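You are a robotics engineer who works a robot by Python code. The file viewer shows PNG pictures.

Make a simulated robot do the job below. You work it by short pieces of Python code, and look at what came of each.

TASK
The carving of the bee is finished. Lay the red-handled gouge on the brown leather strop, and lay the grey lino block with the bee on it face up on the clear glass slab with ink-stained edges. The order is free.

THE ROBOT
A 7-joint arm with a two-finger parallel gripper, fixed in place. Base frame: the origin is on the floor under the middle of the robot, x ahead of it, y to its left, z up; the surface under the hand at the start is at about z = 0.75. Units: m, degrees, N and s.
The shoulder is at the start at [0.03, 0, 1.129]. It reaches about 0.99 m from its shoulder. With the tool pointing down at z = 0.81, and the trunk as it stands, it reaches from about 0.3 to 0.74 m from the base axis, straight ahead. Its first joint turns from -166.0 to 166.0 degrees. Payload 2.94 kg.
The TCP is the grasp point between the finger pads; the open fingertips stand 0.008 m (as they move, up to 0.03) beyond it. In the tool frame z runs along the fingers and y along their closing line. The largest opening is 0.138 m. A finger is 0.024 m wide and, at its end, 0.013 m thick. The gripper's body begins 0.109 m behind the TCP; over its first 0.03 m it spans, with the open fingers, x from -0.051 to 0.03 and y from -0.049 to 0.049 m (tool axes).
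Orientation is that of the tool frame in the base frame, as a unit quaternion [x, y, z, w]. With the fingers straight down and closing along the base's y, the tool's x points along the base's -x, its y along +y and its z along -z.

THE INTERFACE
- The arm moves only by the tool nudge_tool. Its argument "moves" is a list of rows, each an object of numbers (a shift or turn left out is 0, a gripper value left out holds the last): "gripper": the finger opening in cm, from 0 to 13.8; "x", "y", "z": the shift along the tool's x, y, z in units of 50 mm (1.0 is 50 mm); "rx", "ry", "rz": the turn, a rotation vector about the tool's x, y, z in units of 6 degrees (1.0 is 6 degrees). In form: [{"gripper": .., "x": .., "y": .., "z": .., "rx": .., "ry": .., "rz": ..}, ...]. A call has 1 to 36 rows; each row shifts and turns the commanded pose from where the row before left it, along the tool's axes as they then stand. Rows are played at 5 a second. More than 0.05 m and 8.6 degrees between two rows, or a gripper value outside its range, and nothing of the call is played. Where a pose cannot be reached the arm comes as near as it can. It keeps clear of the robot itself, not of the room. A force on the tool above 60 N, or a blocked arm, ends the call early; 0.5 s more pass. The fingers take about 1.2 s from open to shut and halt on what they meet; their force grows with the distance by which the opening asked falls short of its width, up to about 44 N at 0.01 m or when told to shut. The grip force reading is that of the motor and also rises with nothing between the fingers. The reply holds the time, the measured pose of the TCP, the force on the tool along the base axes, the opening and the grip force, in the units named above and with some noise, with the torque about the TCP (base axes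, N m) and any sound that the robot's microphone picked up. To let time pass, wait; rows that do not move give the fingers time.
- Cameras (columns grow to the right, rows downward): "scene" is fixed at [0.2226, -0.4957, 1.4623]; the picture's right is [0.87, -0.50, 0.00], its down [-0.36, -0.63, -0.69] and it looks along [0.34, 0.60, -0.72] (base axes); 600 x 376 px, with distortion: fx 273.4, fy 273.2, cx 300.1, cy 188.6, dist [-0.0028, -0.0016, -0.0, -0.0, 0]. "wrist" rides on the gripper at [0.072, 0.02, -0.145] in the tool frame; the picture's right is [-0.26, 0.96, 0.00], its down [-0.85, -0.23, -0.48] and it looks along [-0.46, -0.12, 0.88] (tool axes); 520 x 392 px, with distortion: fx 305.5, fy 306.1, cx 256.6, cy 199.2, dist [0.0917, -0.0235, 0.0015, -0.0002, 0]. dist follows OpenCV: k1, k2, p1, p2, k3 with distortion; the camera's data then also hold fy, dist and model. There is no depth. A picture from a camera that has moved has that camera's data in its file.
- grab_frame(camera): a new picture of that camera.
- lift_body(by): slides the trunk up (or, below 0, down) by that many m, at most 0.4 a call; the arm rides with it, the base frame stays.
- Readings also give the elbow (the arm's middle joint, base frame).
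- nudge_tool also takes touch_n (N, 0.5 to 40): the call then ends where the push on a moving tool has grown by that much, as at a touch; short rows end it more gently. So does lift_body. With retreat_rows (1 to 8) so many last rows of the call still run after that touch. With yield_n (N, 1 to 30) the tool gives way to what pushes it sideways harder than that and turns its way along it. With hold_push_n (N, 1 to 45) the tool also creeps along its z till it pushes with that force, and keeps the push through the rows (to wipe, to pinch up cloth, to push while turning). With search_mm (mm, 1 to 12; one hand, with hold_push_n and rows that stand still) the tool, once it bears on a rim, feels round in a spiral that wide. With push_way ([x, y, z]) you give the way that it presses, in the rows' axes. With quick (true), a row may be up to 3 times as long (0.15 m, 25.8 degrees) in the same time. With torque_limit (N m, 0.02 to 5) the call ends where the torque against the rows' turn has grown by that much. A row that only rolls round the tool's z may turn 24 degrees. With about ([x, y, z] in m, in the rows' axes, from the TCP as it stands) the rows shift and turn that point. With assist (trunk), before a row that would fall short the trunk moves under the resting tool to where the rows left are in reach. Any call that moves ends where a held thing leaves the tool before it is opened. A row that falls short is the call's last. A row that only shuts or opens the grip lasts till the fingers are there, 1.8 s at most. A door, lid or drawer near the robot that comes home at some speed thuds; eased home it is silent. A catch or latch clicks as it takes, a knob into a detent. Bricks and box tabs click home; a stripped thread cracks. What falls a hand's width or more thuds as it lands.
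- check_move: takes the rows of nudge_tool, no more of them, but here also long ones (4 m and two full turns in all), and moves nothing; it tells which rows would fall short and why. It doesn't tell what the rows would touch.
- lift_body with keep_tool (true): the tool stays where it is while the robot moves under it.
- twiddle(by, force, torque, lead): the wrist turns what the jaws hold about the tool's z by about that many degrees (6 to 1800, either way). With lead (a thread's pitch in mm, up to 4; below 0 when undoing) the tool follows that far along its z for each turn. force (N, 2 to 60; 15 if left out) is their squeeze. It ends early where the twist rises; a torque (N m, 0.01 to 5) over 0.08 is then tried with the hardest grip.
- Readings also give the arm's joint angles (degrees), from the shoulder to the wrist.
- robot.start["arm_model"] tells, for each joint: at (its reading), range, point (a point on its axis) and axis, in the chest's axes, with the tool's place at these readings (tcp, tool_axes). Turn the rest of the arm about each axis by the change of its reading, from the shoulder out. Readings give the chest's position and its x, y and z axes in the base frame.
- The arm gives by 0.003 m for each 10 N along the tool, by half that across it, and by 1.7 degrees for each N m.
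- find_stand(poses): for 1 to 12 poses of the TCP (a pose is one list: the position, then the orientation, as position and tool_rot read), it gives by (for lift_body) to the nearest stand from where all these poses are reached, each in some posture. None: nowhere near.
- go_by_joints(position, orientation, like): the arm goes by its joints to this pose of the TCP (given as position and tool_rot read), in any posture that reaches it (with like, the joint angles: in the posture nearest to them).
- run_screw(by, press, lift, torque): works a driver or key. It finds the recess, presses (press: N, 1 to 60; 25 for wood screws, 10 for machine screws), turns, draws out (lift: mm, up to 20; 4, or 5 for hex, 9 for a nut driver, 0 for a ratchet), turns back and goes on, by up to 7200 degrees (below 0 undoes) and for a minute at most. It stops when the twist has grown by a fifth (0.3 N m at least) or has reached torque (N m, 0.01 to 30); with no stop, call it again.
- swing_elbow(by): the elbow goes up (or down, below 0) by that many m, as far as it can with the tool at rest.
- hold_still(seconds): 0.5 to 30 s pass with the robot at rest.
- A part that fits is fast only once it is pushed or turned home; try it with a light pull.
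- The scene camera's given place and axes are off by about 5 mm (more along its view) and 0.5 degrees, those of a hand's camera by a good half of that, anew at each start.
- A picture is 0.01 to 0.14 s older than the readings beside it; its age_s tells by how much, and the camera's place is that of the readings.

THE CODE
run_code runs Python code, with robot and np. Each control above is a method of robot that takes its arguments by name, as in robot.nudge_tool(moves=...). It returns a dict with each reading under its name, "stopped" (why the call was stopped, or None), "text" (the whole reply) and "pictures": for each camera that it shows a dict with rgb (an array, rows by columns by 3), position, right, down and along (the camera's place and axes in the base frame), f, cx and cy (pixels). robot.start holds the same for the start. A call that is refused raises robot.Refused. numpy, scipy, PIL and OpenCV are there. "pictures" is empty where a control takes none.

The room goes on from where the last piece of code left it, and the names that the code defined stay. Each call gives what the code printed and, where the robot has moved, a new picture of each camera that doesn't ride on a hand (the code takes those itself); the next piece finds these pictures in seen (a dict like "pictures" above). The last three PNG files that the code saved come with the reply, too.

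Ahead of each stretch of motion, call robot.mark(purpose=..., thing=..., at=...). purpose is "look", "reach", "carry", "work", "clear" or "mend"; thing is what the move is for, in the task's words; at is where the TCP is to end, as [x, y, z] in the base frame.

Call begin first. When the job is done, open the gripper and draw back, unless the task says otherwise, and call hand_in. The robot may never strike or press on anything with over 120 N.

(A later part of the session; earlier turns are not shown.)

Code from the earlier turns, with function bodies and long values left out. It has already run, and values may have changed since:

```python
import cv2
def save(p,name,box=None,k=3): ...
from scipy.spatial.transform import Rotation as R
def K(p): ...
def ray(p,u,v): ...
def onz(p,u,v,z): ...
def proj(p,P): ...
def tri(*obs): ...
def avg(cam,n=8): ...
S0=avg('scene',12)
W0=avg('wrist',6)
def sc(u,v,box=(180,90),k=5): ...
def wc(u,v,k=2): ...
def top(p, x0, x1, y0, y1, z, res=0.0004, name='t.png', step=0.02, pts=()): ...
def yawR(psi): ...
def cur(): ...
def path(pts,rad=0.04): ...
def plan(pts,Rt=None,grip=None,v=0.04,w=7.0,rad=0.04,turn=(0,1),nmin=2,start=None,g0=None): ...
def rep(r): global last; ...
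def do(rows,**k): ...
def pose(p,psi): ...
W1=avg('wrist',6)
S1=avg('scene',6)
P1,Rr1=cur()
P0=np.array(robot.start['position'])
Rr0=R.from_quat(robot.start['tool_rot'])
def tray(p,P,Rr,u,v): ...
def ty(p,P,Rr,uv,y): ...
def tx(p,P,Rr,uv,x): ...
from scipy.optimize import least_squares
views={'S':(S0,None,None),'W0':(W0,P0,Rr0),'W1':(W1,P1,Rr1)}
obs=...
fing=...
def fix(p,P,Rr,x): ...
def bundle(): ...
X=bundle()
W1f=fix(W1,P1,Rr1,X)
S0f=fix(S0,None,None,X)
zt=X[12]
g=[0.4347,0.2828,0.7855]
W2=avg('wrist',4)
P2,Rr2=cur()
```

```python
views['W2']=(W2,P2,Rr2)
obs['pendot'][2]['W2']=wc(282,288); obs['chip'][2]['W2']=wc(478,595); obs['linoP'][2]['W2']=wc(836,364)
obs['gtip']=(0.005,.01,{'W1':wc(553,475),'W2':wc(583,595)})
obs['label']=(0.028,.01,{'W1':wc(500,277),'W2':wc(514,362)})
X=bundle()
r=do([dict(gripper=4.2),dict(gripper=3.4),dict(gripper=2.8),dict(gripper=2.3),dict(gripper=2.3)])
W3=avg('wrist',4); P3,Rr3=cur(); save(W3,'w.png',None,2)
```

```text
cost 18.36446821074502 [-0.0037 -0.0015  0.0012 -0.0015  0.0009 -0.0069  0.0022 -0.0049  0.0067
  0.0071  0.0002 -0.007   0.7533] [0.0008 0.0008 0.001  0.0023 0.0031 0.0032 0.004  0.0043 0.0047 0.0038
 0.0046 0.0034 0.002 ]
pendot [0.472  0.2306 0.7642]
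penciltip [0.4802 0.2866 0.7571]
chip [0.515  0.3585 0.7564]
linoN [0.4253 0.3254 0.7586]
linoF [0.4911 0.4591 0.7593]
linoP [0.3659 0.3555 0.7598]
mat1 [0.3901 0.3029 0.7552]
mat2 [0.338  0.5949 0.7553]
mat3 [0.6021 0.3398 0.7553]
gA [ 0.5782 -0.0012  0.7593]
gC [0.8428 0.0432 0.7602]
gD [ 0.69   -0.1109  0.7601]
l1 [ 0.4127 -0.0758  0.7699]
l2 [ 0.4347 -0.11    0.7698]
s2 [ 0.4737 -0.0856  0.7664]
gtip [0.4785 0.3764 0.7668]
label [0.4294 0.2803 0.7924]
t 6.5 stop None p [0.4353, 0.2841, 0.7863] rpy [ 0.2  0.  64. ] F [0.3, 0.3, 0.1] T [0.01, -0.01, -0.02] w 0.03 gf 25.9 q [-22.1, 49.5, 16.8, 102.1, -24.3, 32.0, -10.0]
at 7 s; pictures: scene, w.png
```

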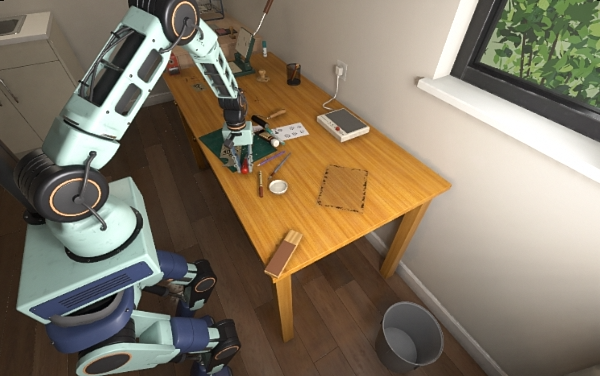

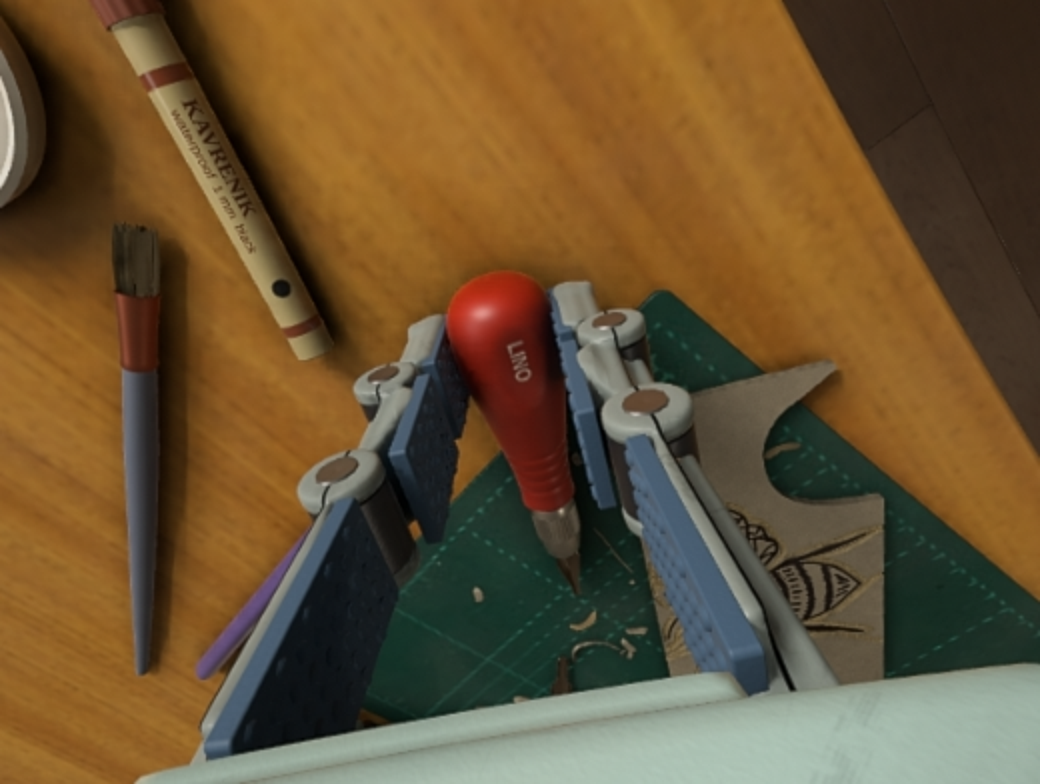

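```python
pl=np.array([0.354,-0.1395,0.803])
rows=plan([[P3[0],P3[1],0.87],[pl[0],pl[1],0.87],[pl[0],pl[1],0.828]],yawR(33.7),v=0.04,rad=0.06,turn=(0.1,0.9))
print(len(rows),robot.check_move(moves=rows)['text'])
if 'every row' in robot.check_move(moves=rows)['text']:
    robot.mark(purpose='carry',thing='red-handled gouge',at=pl.tolist())
    r=do(rows)
    W4=avg('wrist',4); P4,Rr4=cur(); save(W4,'w.png',None,2)
    top(fix(W4,P4,Rr4,X),0.28,0.5,-0.22,-0.02,0.769,res=0.00025,pts=[P4])
    S4=avg('scene',6); save(S4,'s.png',(240,200,330,290),10)
```

```text
19 every row is in reach
t 8.5 stop stopped in row 8: the held thing left the tool; the commanded pose is now the measured one p [0.4117, 0.1697, 0.8687] rpy [-0.  -0.3 54.6] F [-0.2, -0.4, -0.4] T [0.01, 0.03, 0.01] w 0.0229 gf 0.0 q [-8.0, 31.2, 18.7, 119.5, -18.1, 31.7, -15.0]
at 8 s; pictures: scene, w.png, t.png, s.png
```

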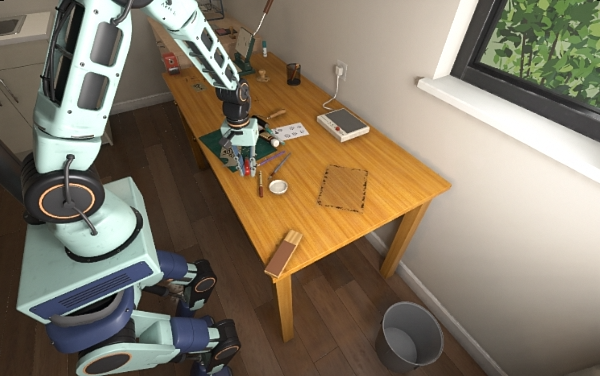

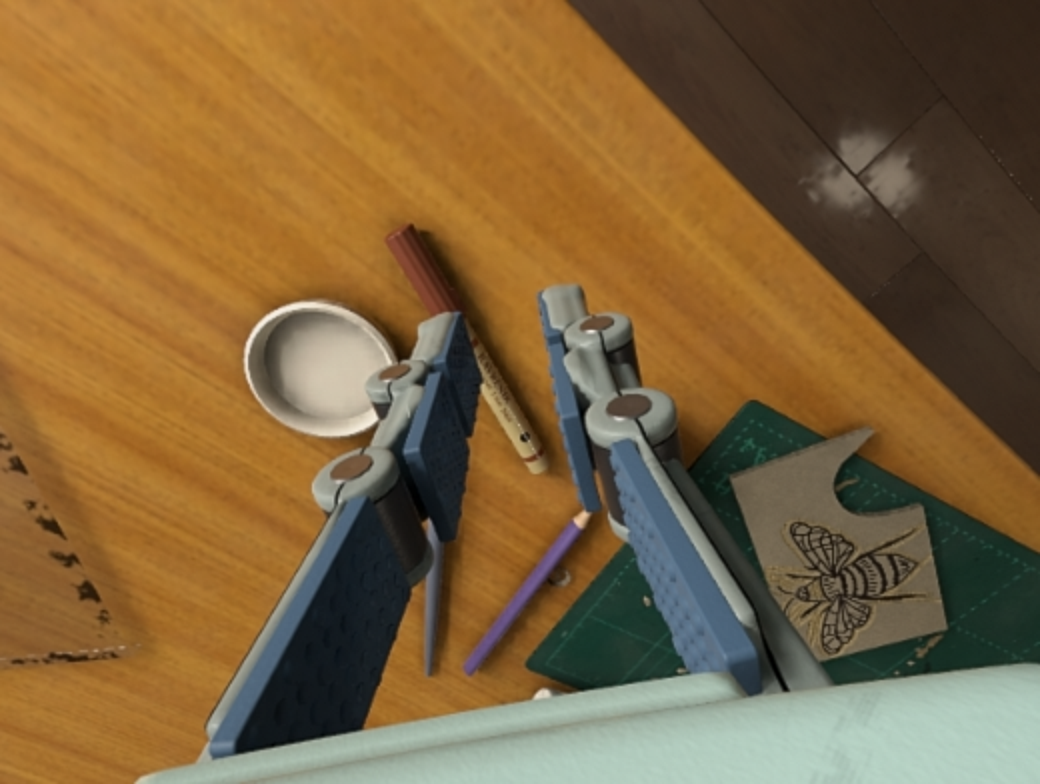

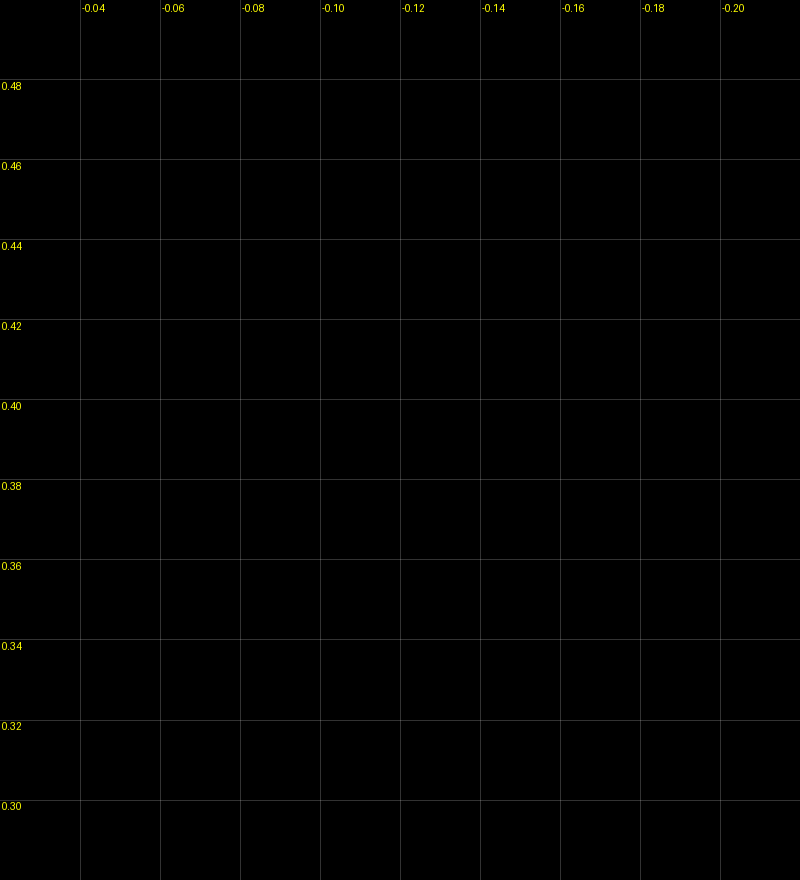

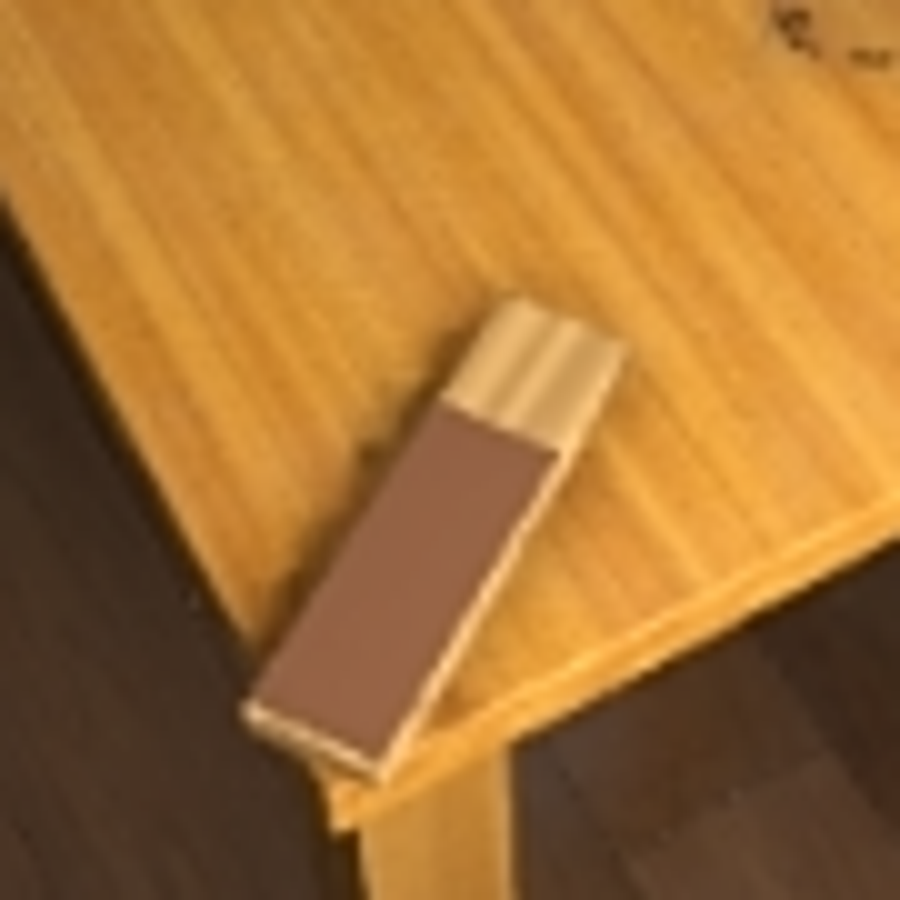

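```python
print(r['text'])
S4=avg('scene',10); save(S4,'s.png',(215,135,285,205),14); save(S0,'s2.png',(215,135,285,205),14)
W4=avg('wrist',6); save(W4,'w.png',(250,180,490,350),4.5)
W4f=fix(W4,P4,Rr4,X)
print(proj(W4f,[[0.4318,0.2764,0.768],[0.4785,0.3764,0.765]])*2)
print(proj(fix(S0,None,None,X),[[0.4318,0.2764,0.768],P4]))
```

```text
time_s: 8.5
position: [0.4117, 0.1697, 0.8687]
tool_rot: [-0.459, 0.889, 0.001, 0.002]
contact_force: [-0.2, -0.4, -0.4]
torque: [0.01, 0.03, 0.01]
width: 0.0229
gripper_force: 0.0
joint angles: [-8.0, 31.2, 18.7, 119.5, -18.1, 31.7, -15.0]
elbow: [0.2398, 0.0406, 1.4197]
joints allow a turn about the tool's z of: [260.0, -200.0]
trunk travel left (down, up): [-0.349, 0.104]
chest position: [-0.0003, 0.0007, 1.1277]
chest axes: [[1.0, 0.0, 0.0], [0.0, 1.0, -0.0005], [0.0, 0.0005, 1.0]]
stopped in row 8: the held thing left the tool; the commanded pose is now the measured one
[[655.4194 442.6954]
 [722.1426 595.2706]]
[[244.7066 170.025 ]
 [246.8667 168.1581]]
at 8 s; pictures: s.png, s2.png, w.png
```

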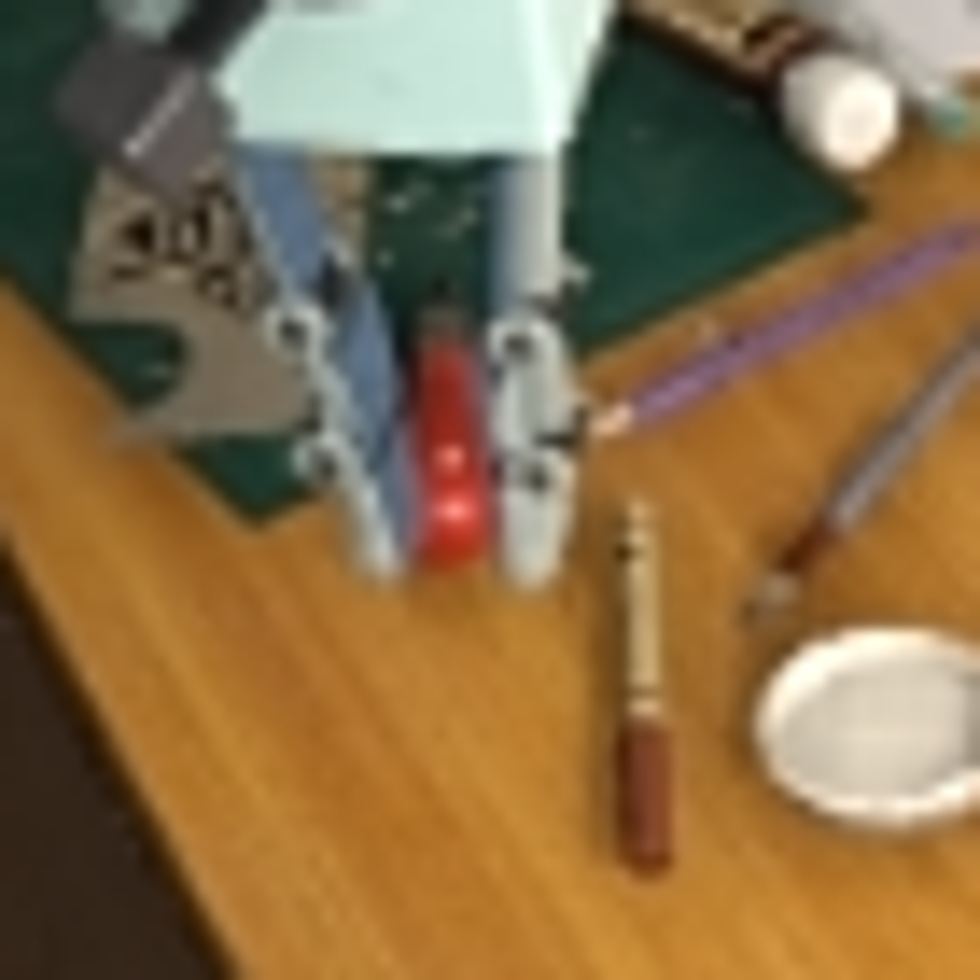

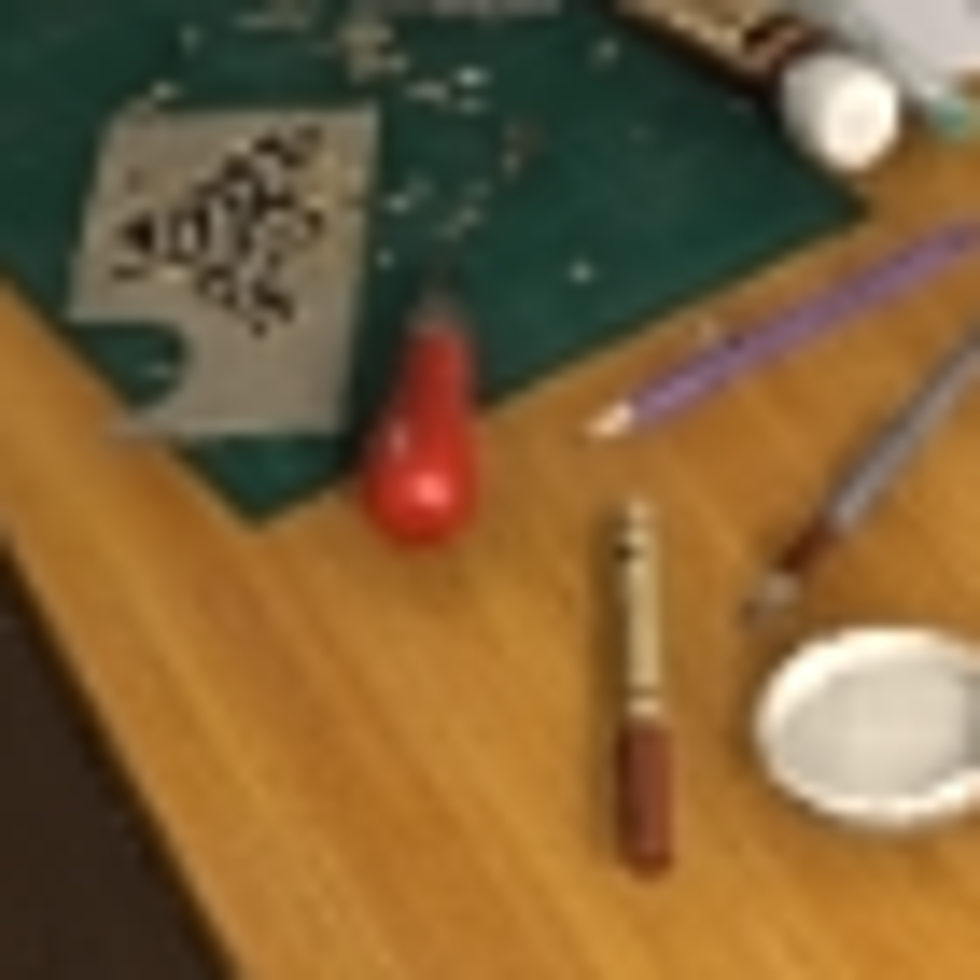

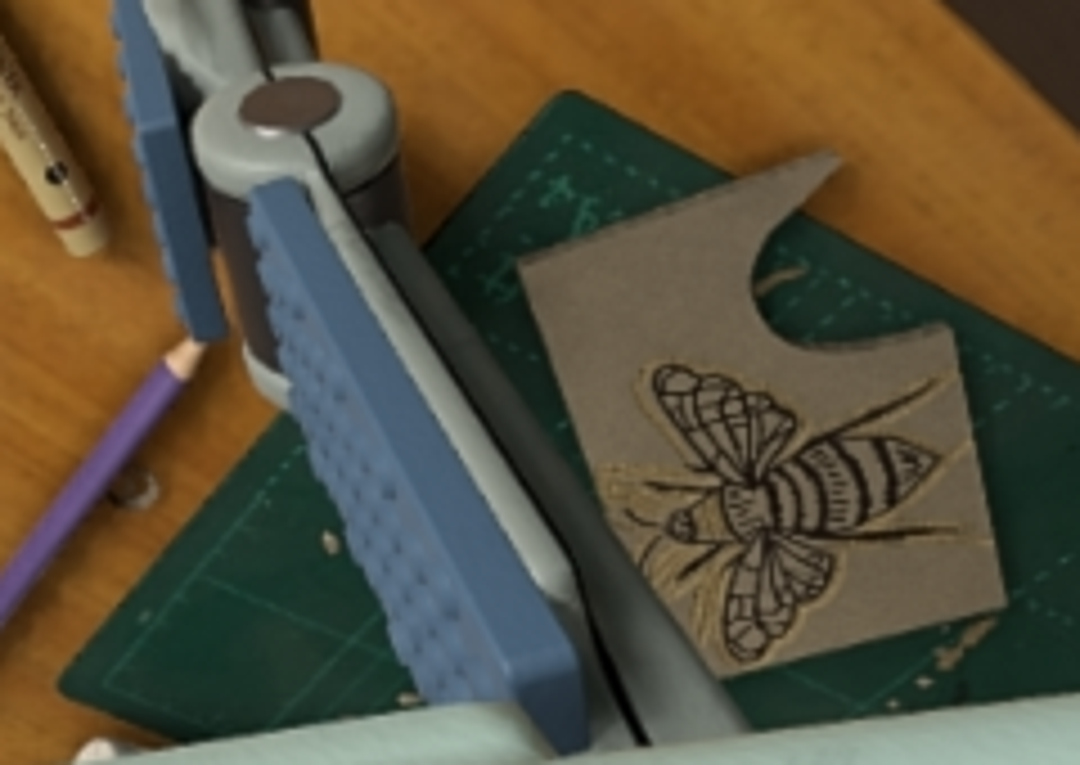

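```python
Sf=fix(S4,None,None,X); zt=X[12]
for nm,a,b in [('old',(421,488),(441,325)),('new',(453,513),(443,345))]:
    A=onz(Sf,*sc(*a,(215,135),14),zt+.0155);B=onz(Sf,*sc(*b,(215,135),14),zt+.016); print(nm,A,B,np.degrees(np.arctan2(*(B-A)[[1,0]])))
W3f=fix(W3,P3,Rr3,X); W2f=fix(W2,P2,Rr2,X); W1f=fix(W1,P1,Rr1,X)
for uv in [(460,313),(538,293)]: print('tip',tx(W4f,P4,Rr4,uv,.011))
for uv in [(414,324),(588,281)]: print('tip5.2',tx(W2f,P2,Rr2,uv,.011))
print('tip5.2b',tx(W2f,P2,Rr2,(438,388),-.011))
for uv in [(393,331),(609,275)]: print('tip6.5',tx(W1f,P1,Rr1,uv,.011))
# handle profile from W2 in the tool frame
im=W2['rgb'].astype(float); red=(im[...,0]>2.6*im[...,1])&(im[...,0]>35)
for xt in np.arange(0.028,-0.066,-0.004):
    zz=P2[2]-(zt+0.0155)+(0.008-xt)*0.073
    ys=np.arange(-.022,.022,.0002); uv=proj(W2f,P2+Rr2.apply(np.c_[np.full_like(ys,xt),ys,np.full_like(ys,zz)]))
    m=cv2.remap(red.astype('f4'),uv[:,0].astype('f4')[None],uv[:,1].astype('f4')[None],cv2.INTER_LINEAR)[0]>.5
    if m.any(): print('%.3f w=%.4f c=%.4f'%(xt,ys[m].max()-ys[m].min(),(ys[m].max()+ys[m].min())/2))
save(W3,'w.png',(170,120,350,310),5.5); save(W2,'w2.png',(170,120,350,310),5.5)
```

```text
old [0.4326 0.2791 0.7688] [0.4639 0.3405 0.7693] 62.90899250008149
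new [0.4362 0.2653 0.7688] [0.461  0.3319 0.7693] 69.55833842297031
tip [ 0.011  -0.0115  0.0305]
tip [0.011  0.0125 0.0306]
tip5.2 [ 0.011  -0.0258  0.0254]
tip5.2 [0.011  0.0263 0.0247]
tip5.2b [-0.011  -0.0256  0.0254]
tip6.5 [ 0.011 -0.034  0.027]
tip6.5 [0.011  0.0316 0.0282]
0.020 w=0.0178 c=-0.0009
0.016 w=0.0248 c=-0.0012
0.012 w=0.0274 c=-0.0017
0.008 w=0.0284 c=-0.0020
0.004 w=0.0292 c=-0.0022
0.000 w=0.0298 c=-0.0027
-0.004 w=0.0300 c=-0.0026
-0.008 w=0.0290 c=-0.0019
-0.012 w=0.0274 c=-0.0019
-0.016 w=0.0254 c=-0.0017
-0.020 w=0.0242 c=-0.0017
-0.024 w=0.0226 c=-0.0015
-0.028 w=0.0218 c=-0.0013
-0.032 w=0.0200 c=-0.0014
-0.036 w=0.0186 c=-0.0015
-0.040 w=0.0178 c=-0.0013
-0.044 w=0.0158 c=-0.0013
-0.048 w=0.0158 c=-0.0009
-0.052 w=0.0154 c=-0.0007
-0.056 w=0.0156 c=-0.0010
-0.060 w=0.0138 c=-0.0015
-0.064 w=0.0004 c=-0.0014
at 8 s; pictures: w.png, w2.png
```

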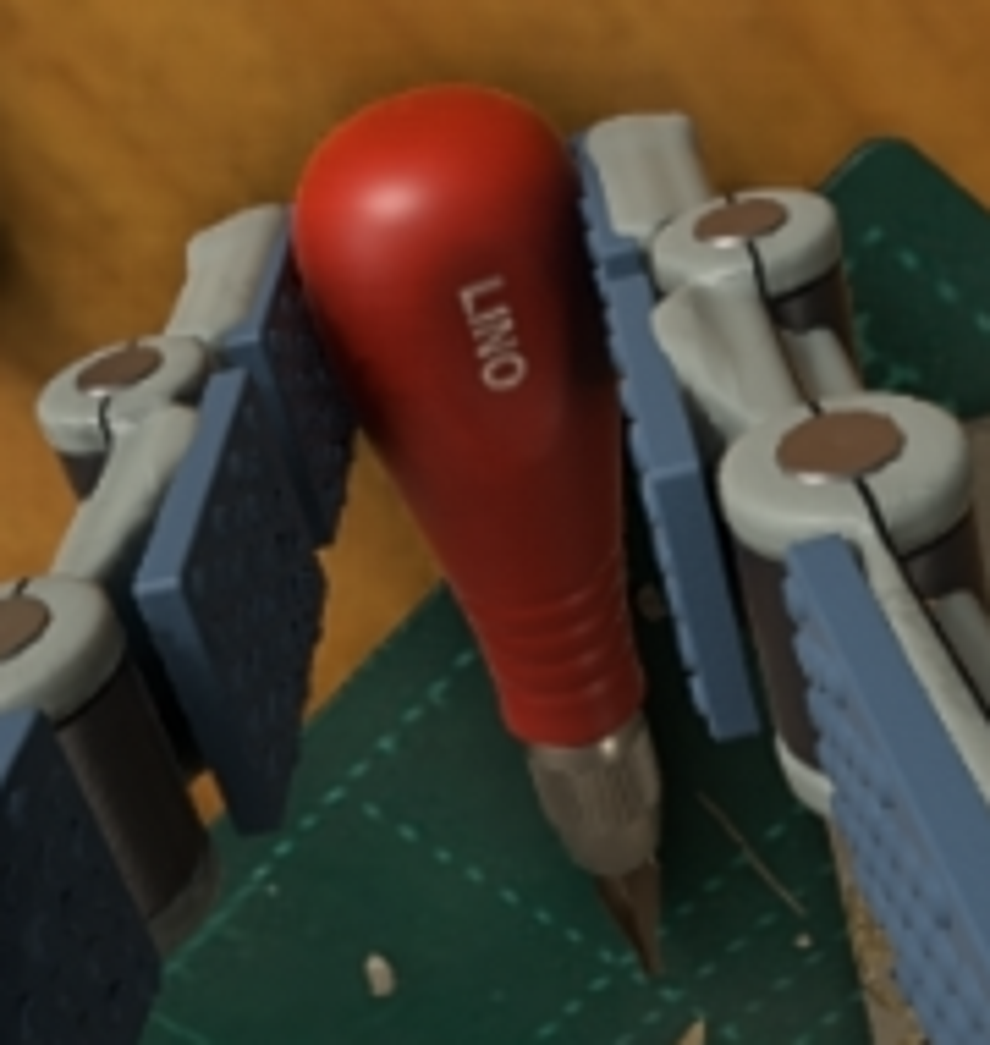

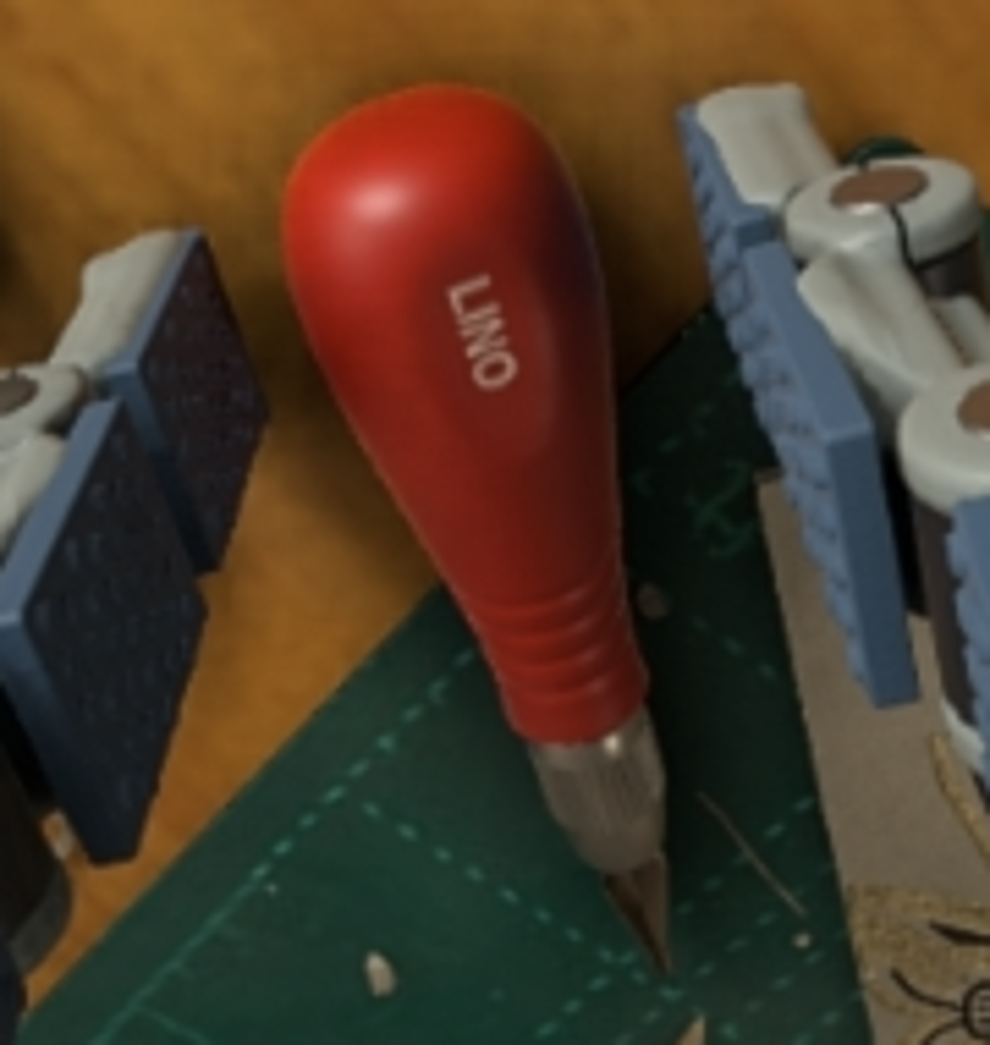

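```python
def z55(u,v): 
    a=sc(u,v,(170,120),5.5); return (a[0]*2+.5,a[1]*2+.5)
for nm,Wf,P,Rr,l in [('free',W2f,P2,Rr2,[(197,232),(130,370),(680,110),(745,225)]),('held',W3f,P3,Rr3,[(293,208),(252,345),(570,140),(610,257)])]:
    print(nm,[tx(Wf,P,Rr,z55(*a),.011) for a in l])
h=np.radians(70.5); ax=np.array([np.cos(h),np.sin(h),0])
g=np.array([0.4355,0.2635,0.83])+0.036*ax; print(g)
robot.mark(purpose='mend',thing='red-handled gouge',at=[float(g[0]),float(g[1]),0.783])
r=do(plan([[g[0],g[1],0.865],g],yawR(70.5),grip=4.2,v=0.035,rad=0.05))
W5=avg('wrist',6); P5,Rr5=cur(); save(W5,'w.png',None,2); W5f=fix(W5,P5,Rr5,X)
top(W5f,0.36,0.54,0.22,0.42,zt+0.013,res=0.0002,pts=[P5])
```

```text
free [array([ 0.011 , -0.0267,  0.0259]), array([ 0.011 , -0.0281, -0.0069]), array([0.011 , 0.0261, 0.026 ]), array([ 0.011 ,  0.0282, -0.0078])]
held [array([ 0.011 , -0.0158,  0.0258]), array([ 0.011 , -0.0163, -0.008 ]), array([0.011 , 0.0145, 0.0253]), array([ 0.011 ,  0.0165, -0.0077])]
[0.4475 0.2974 0.83  ]
t 10.4 stop None p [0.4464, 0.2983, 0.8302] rpy [ 0.   0.3 70.4] F [-0.6, 0.8, 0.4] T [0.01, 0.0, -0.03] w 0.0403 gf 0.1 q [-20.5, 46.4, 20.3, 98.7, -23.3, 39.3, -17.0]
at 10 s; pictures: scene, w.png, t.png
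```

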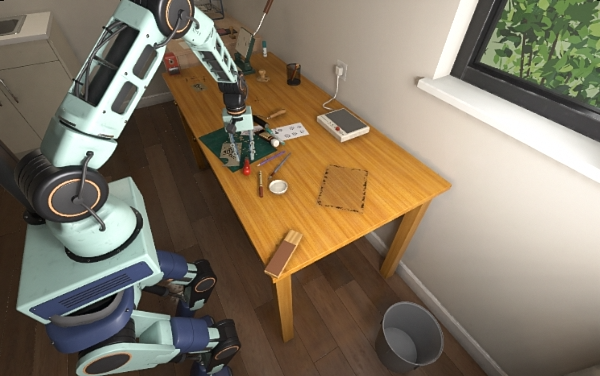

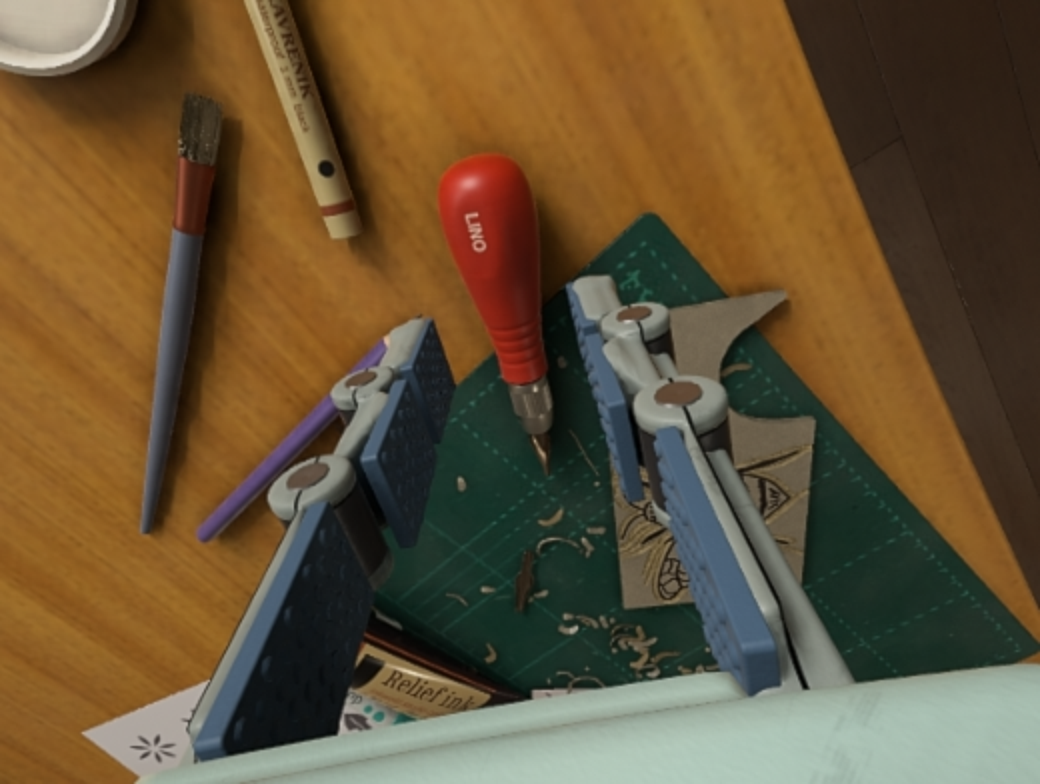

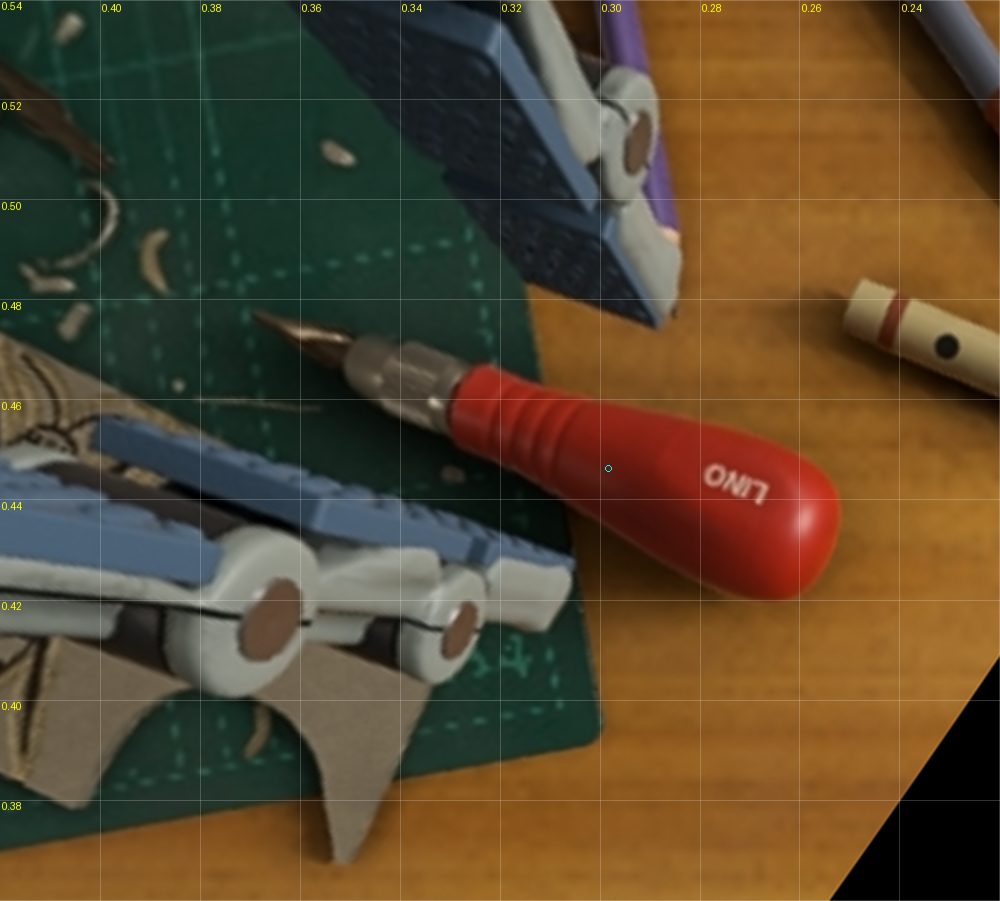

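```python
g=np.array([0.4486,0.3008,0.789])
robot.mark(purpose='mend',thing='red-handled gouge',at=[0.4486,0.3008,0.781])
r=do(plan([[g[0],g[1],0.815],g],yawR(69),grip=3.4,v=0.018,rad=0.015))
r=do([dict(z=0.04)]*7,touch_n=2.5)
W6=avg('wrist',4); P6,Rr6=cur(); save(W6,'w.png',None,2)
```

```text
t 11.7 stop None p [0.4499, 0.3011, 0.7894] rpy [ 0.3 -0.  69.4] F [0.6, 0.1, -0.1] T [0.0, -0.01, -0.03] w 0.034 gf 0.0 q [-22.1, 51.5, 18.1, 97.1, -24.6, 35.3, -15.4]
t 13.2 stop stopped in row 5: the force on the tool changed by as much as was asked; the commanded pose now lies on the row's line, as far along as the tool got p [0.4493, 0.3007, 0.7816] rpy [ 0.3 -0.  69.4] F [-0.1, -0.6, 0.8] T [0.03, -0.02, -0.02] w 0.034 gf 0.0 q [-22.2, 52.3, 17.8, 96.9, -24.8, 34.7, -15.3]
at 13 s; pictures: scene, w.png
```

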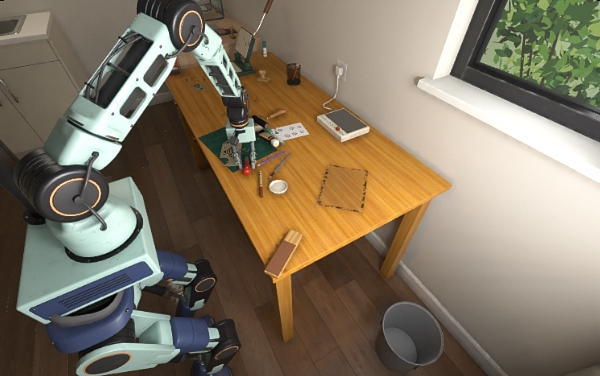

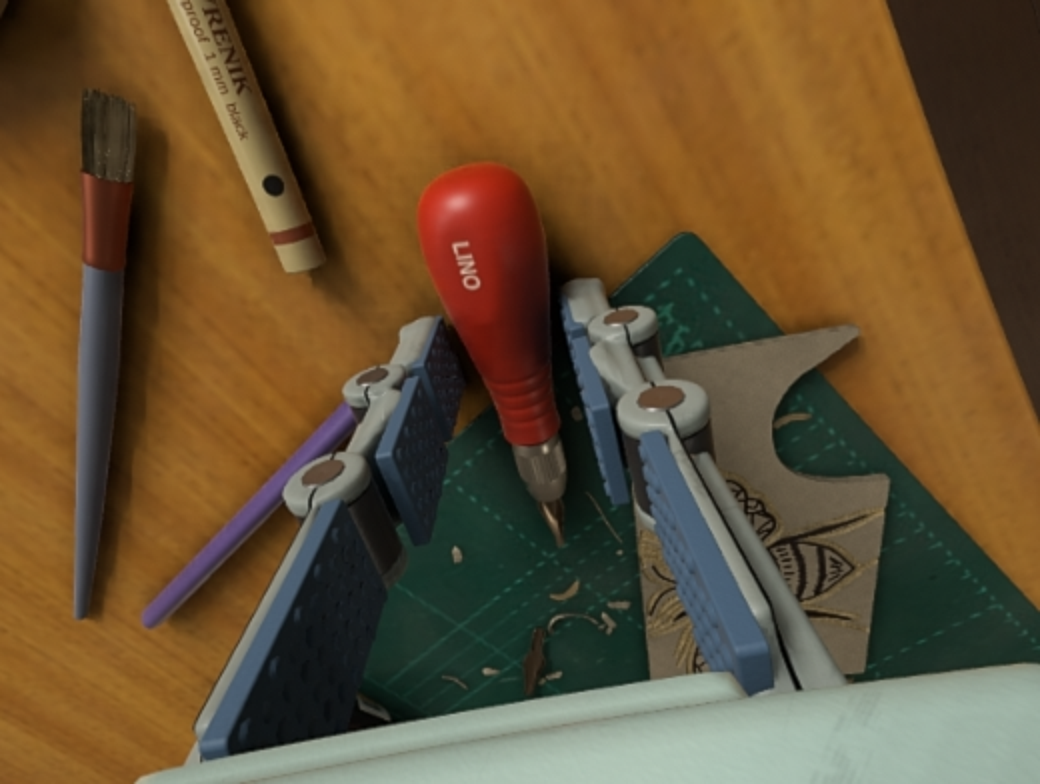

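```python
r=do([dict(z=-0.03,gripper=3.0),dict(gripper=2.4),dict(gripper=1.8),dict(gripper=1.2),dict(gripper=1.2)])
W7=avg('wrist',4); P7,Rr7=cur(); save(W7,'w.png',None,2)
```

```text
t 14.5 stop None p [0.4494, 0.2996, 0.7827] rpy [ 0.3 -0.  68.8] F [-0.1, -0.3, 0.6] T [-0.02, 0.06, -0.02] w 0.0257 gf 42.4 q [-22.3, 52.1, 17.7, 97.0, -24.6, 34.7, -14.9]
at 15 s; pictures: scene, w.png
```

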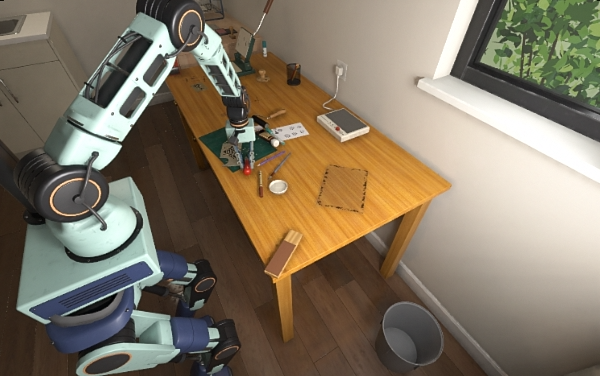

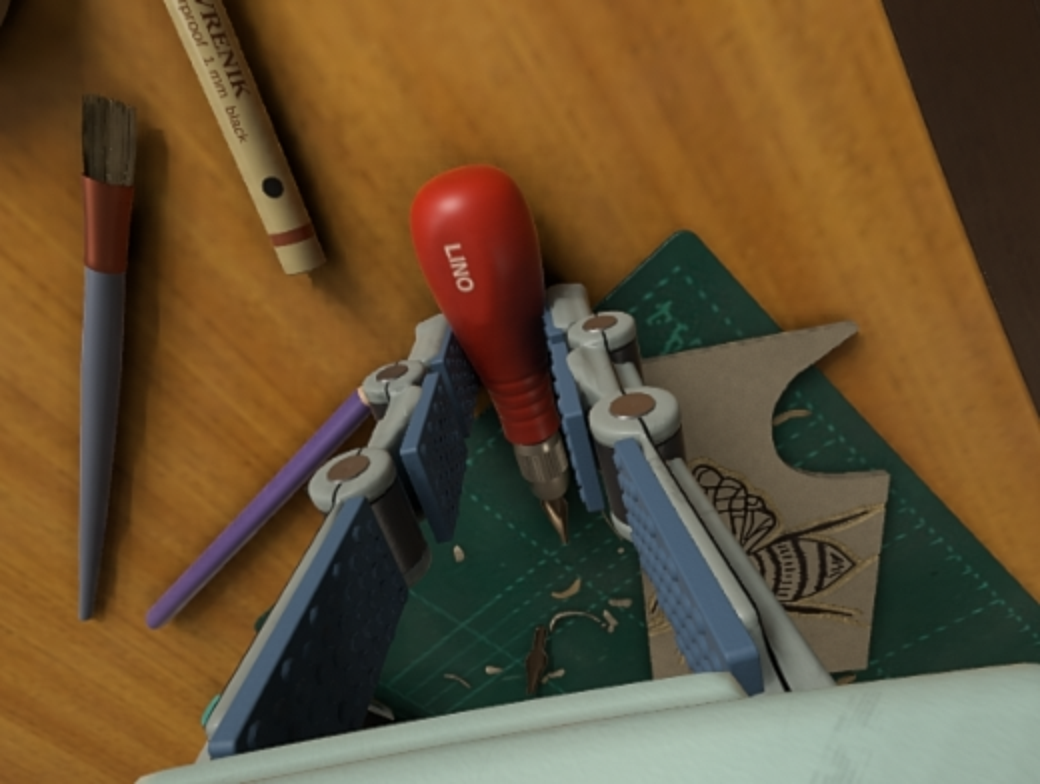

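```python
hs=np.radians(33.7); axs=np.array([np.cos(hs),np.sin(hs),0])
pl=np.array([0.3314,-0.1545,0.799])+0.053*axs
robot.mark(purpose='carry',thing='red-handled gouge',at=pl.tolist())
r=do(plan([P7+[0,0,0.03]],v=0.01))
W8=avg('wrist',3); P8,Rr8=cur(); save(W8,'w.png',None,2)
```

```text
t 16.0 stop None p [0.4492, 0.2986, 0.8132] rpy [ 0.3 -0.  68.8] F [0.1, -0.2, -0.3] T [0.01, -0.01, 0.0] w 0.0257 gf 42.7 q [-21.2, 48.6, 19.1, 97.9, -23.4, 37.5, -15.8]
at 16 s; pictures: scene, w.png
```

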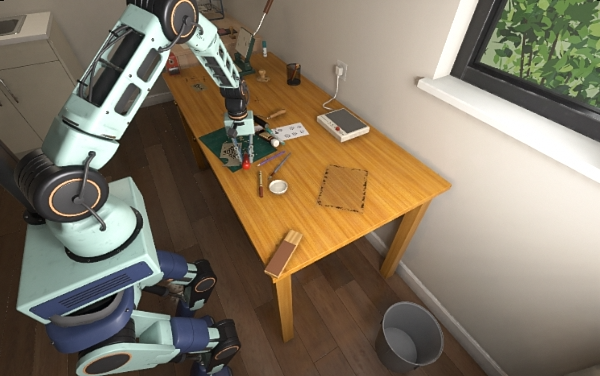

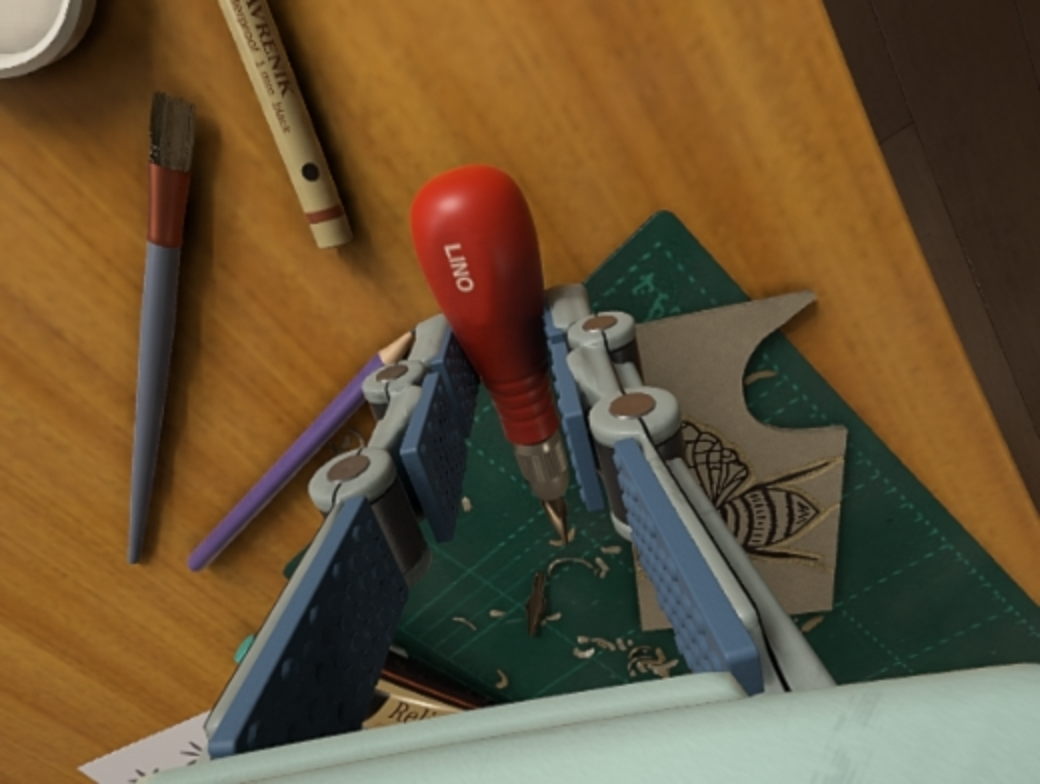

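```python
rows=plan([[P8[0]-0.008,P8[1]-0.03,0.845],[pl[0]+0.003,pl[1]+0.02,0.845],[pl[0],pl[1],0.818]],yawR(33.7),v=0.03,rad=0.05,turn=(0.05,0.9))
c=robot.check_move(moves=rows)['text']; print(len(rows),c)
if 'every row' in c:
    r=do(rows)
    W9=avg('wrist',4); P9,Rr9=cur(); save(W9,'w.png',None,2); W9f=fix(W9,P9,Rr9,X)
    top(W9f,0.28,0.5,-0.22,-0.02,0.768,res=0.00025,pts=[P9])
    S9=avg('scene',6); save(S9,'s.png',(240,200,330,290),10)
```

```text
21 every row is in reach
t 20.6 stop None p [0.3764, -0.125, 0.8152] rpy [-0.4 -0.  34. ] F [0.7, -0.1, 0.2] T [0.01, -0.03, -0.02] w 0.0257 gf 42.8 q [28.5, 34.1, 10.0, 128.4, -18.3, 18.6, -37.0]
at 21 s; pictures: scene, w.png, t.png, s.png
```

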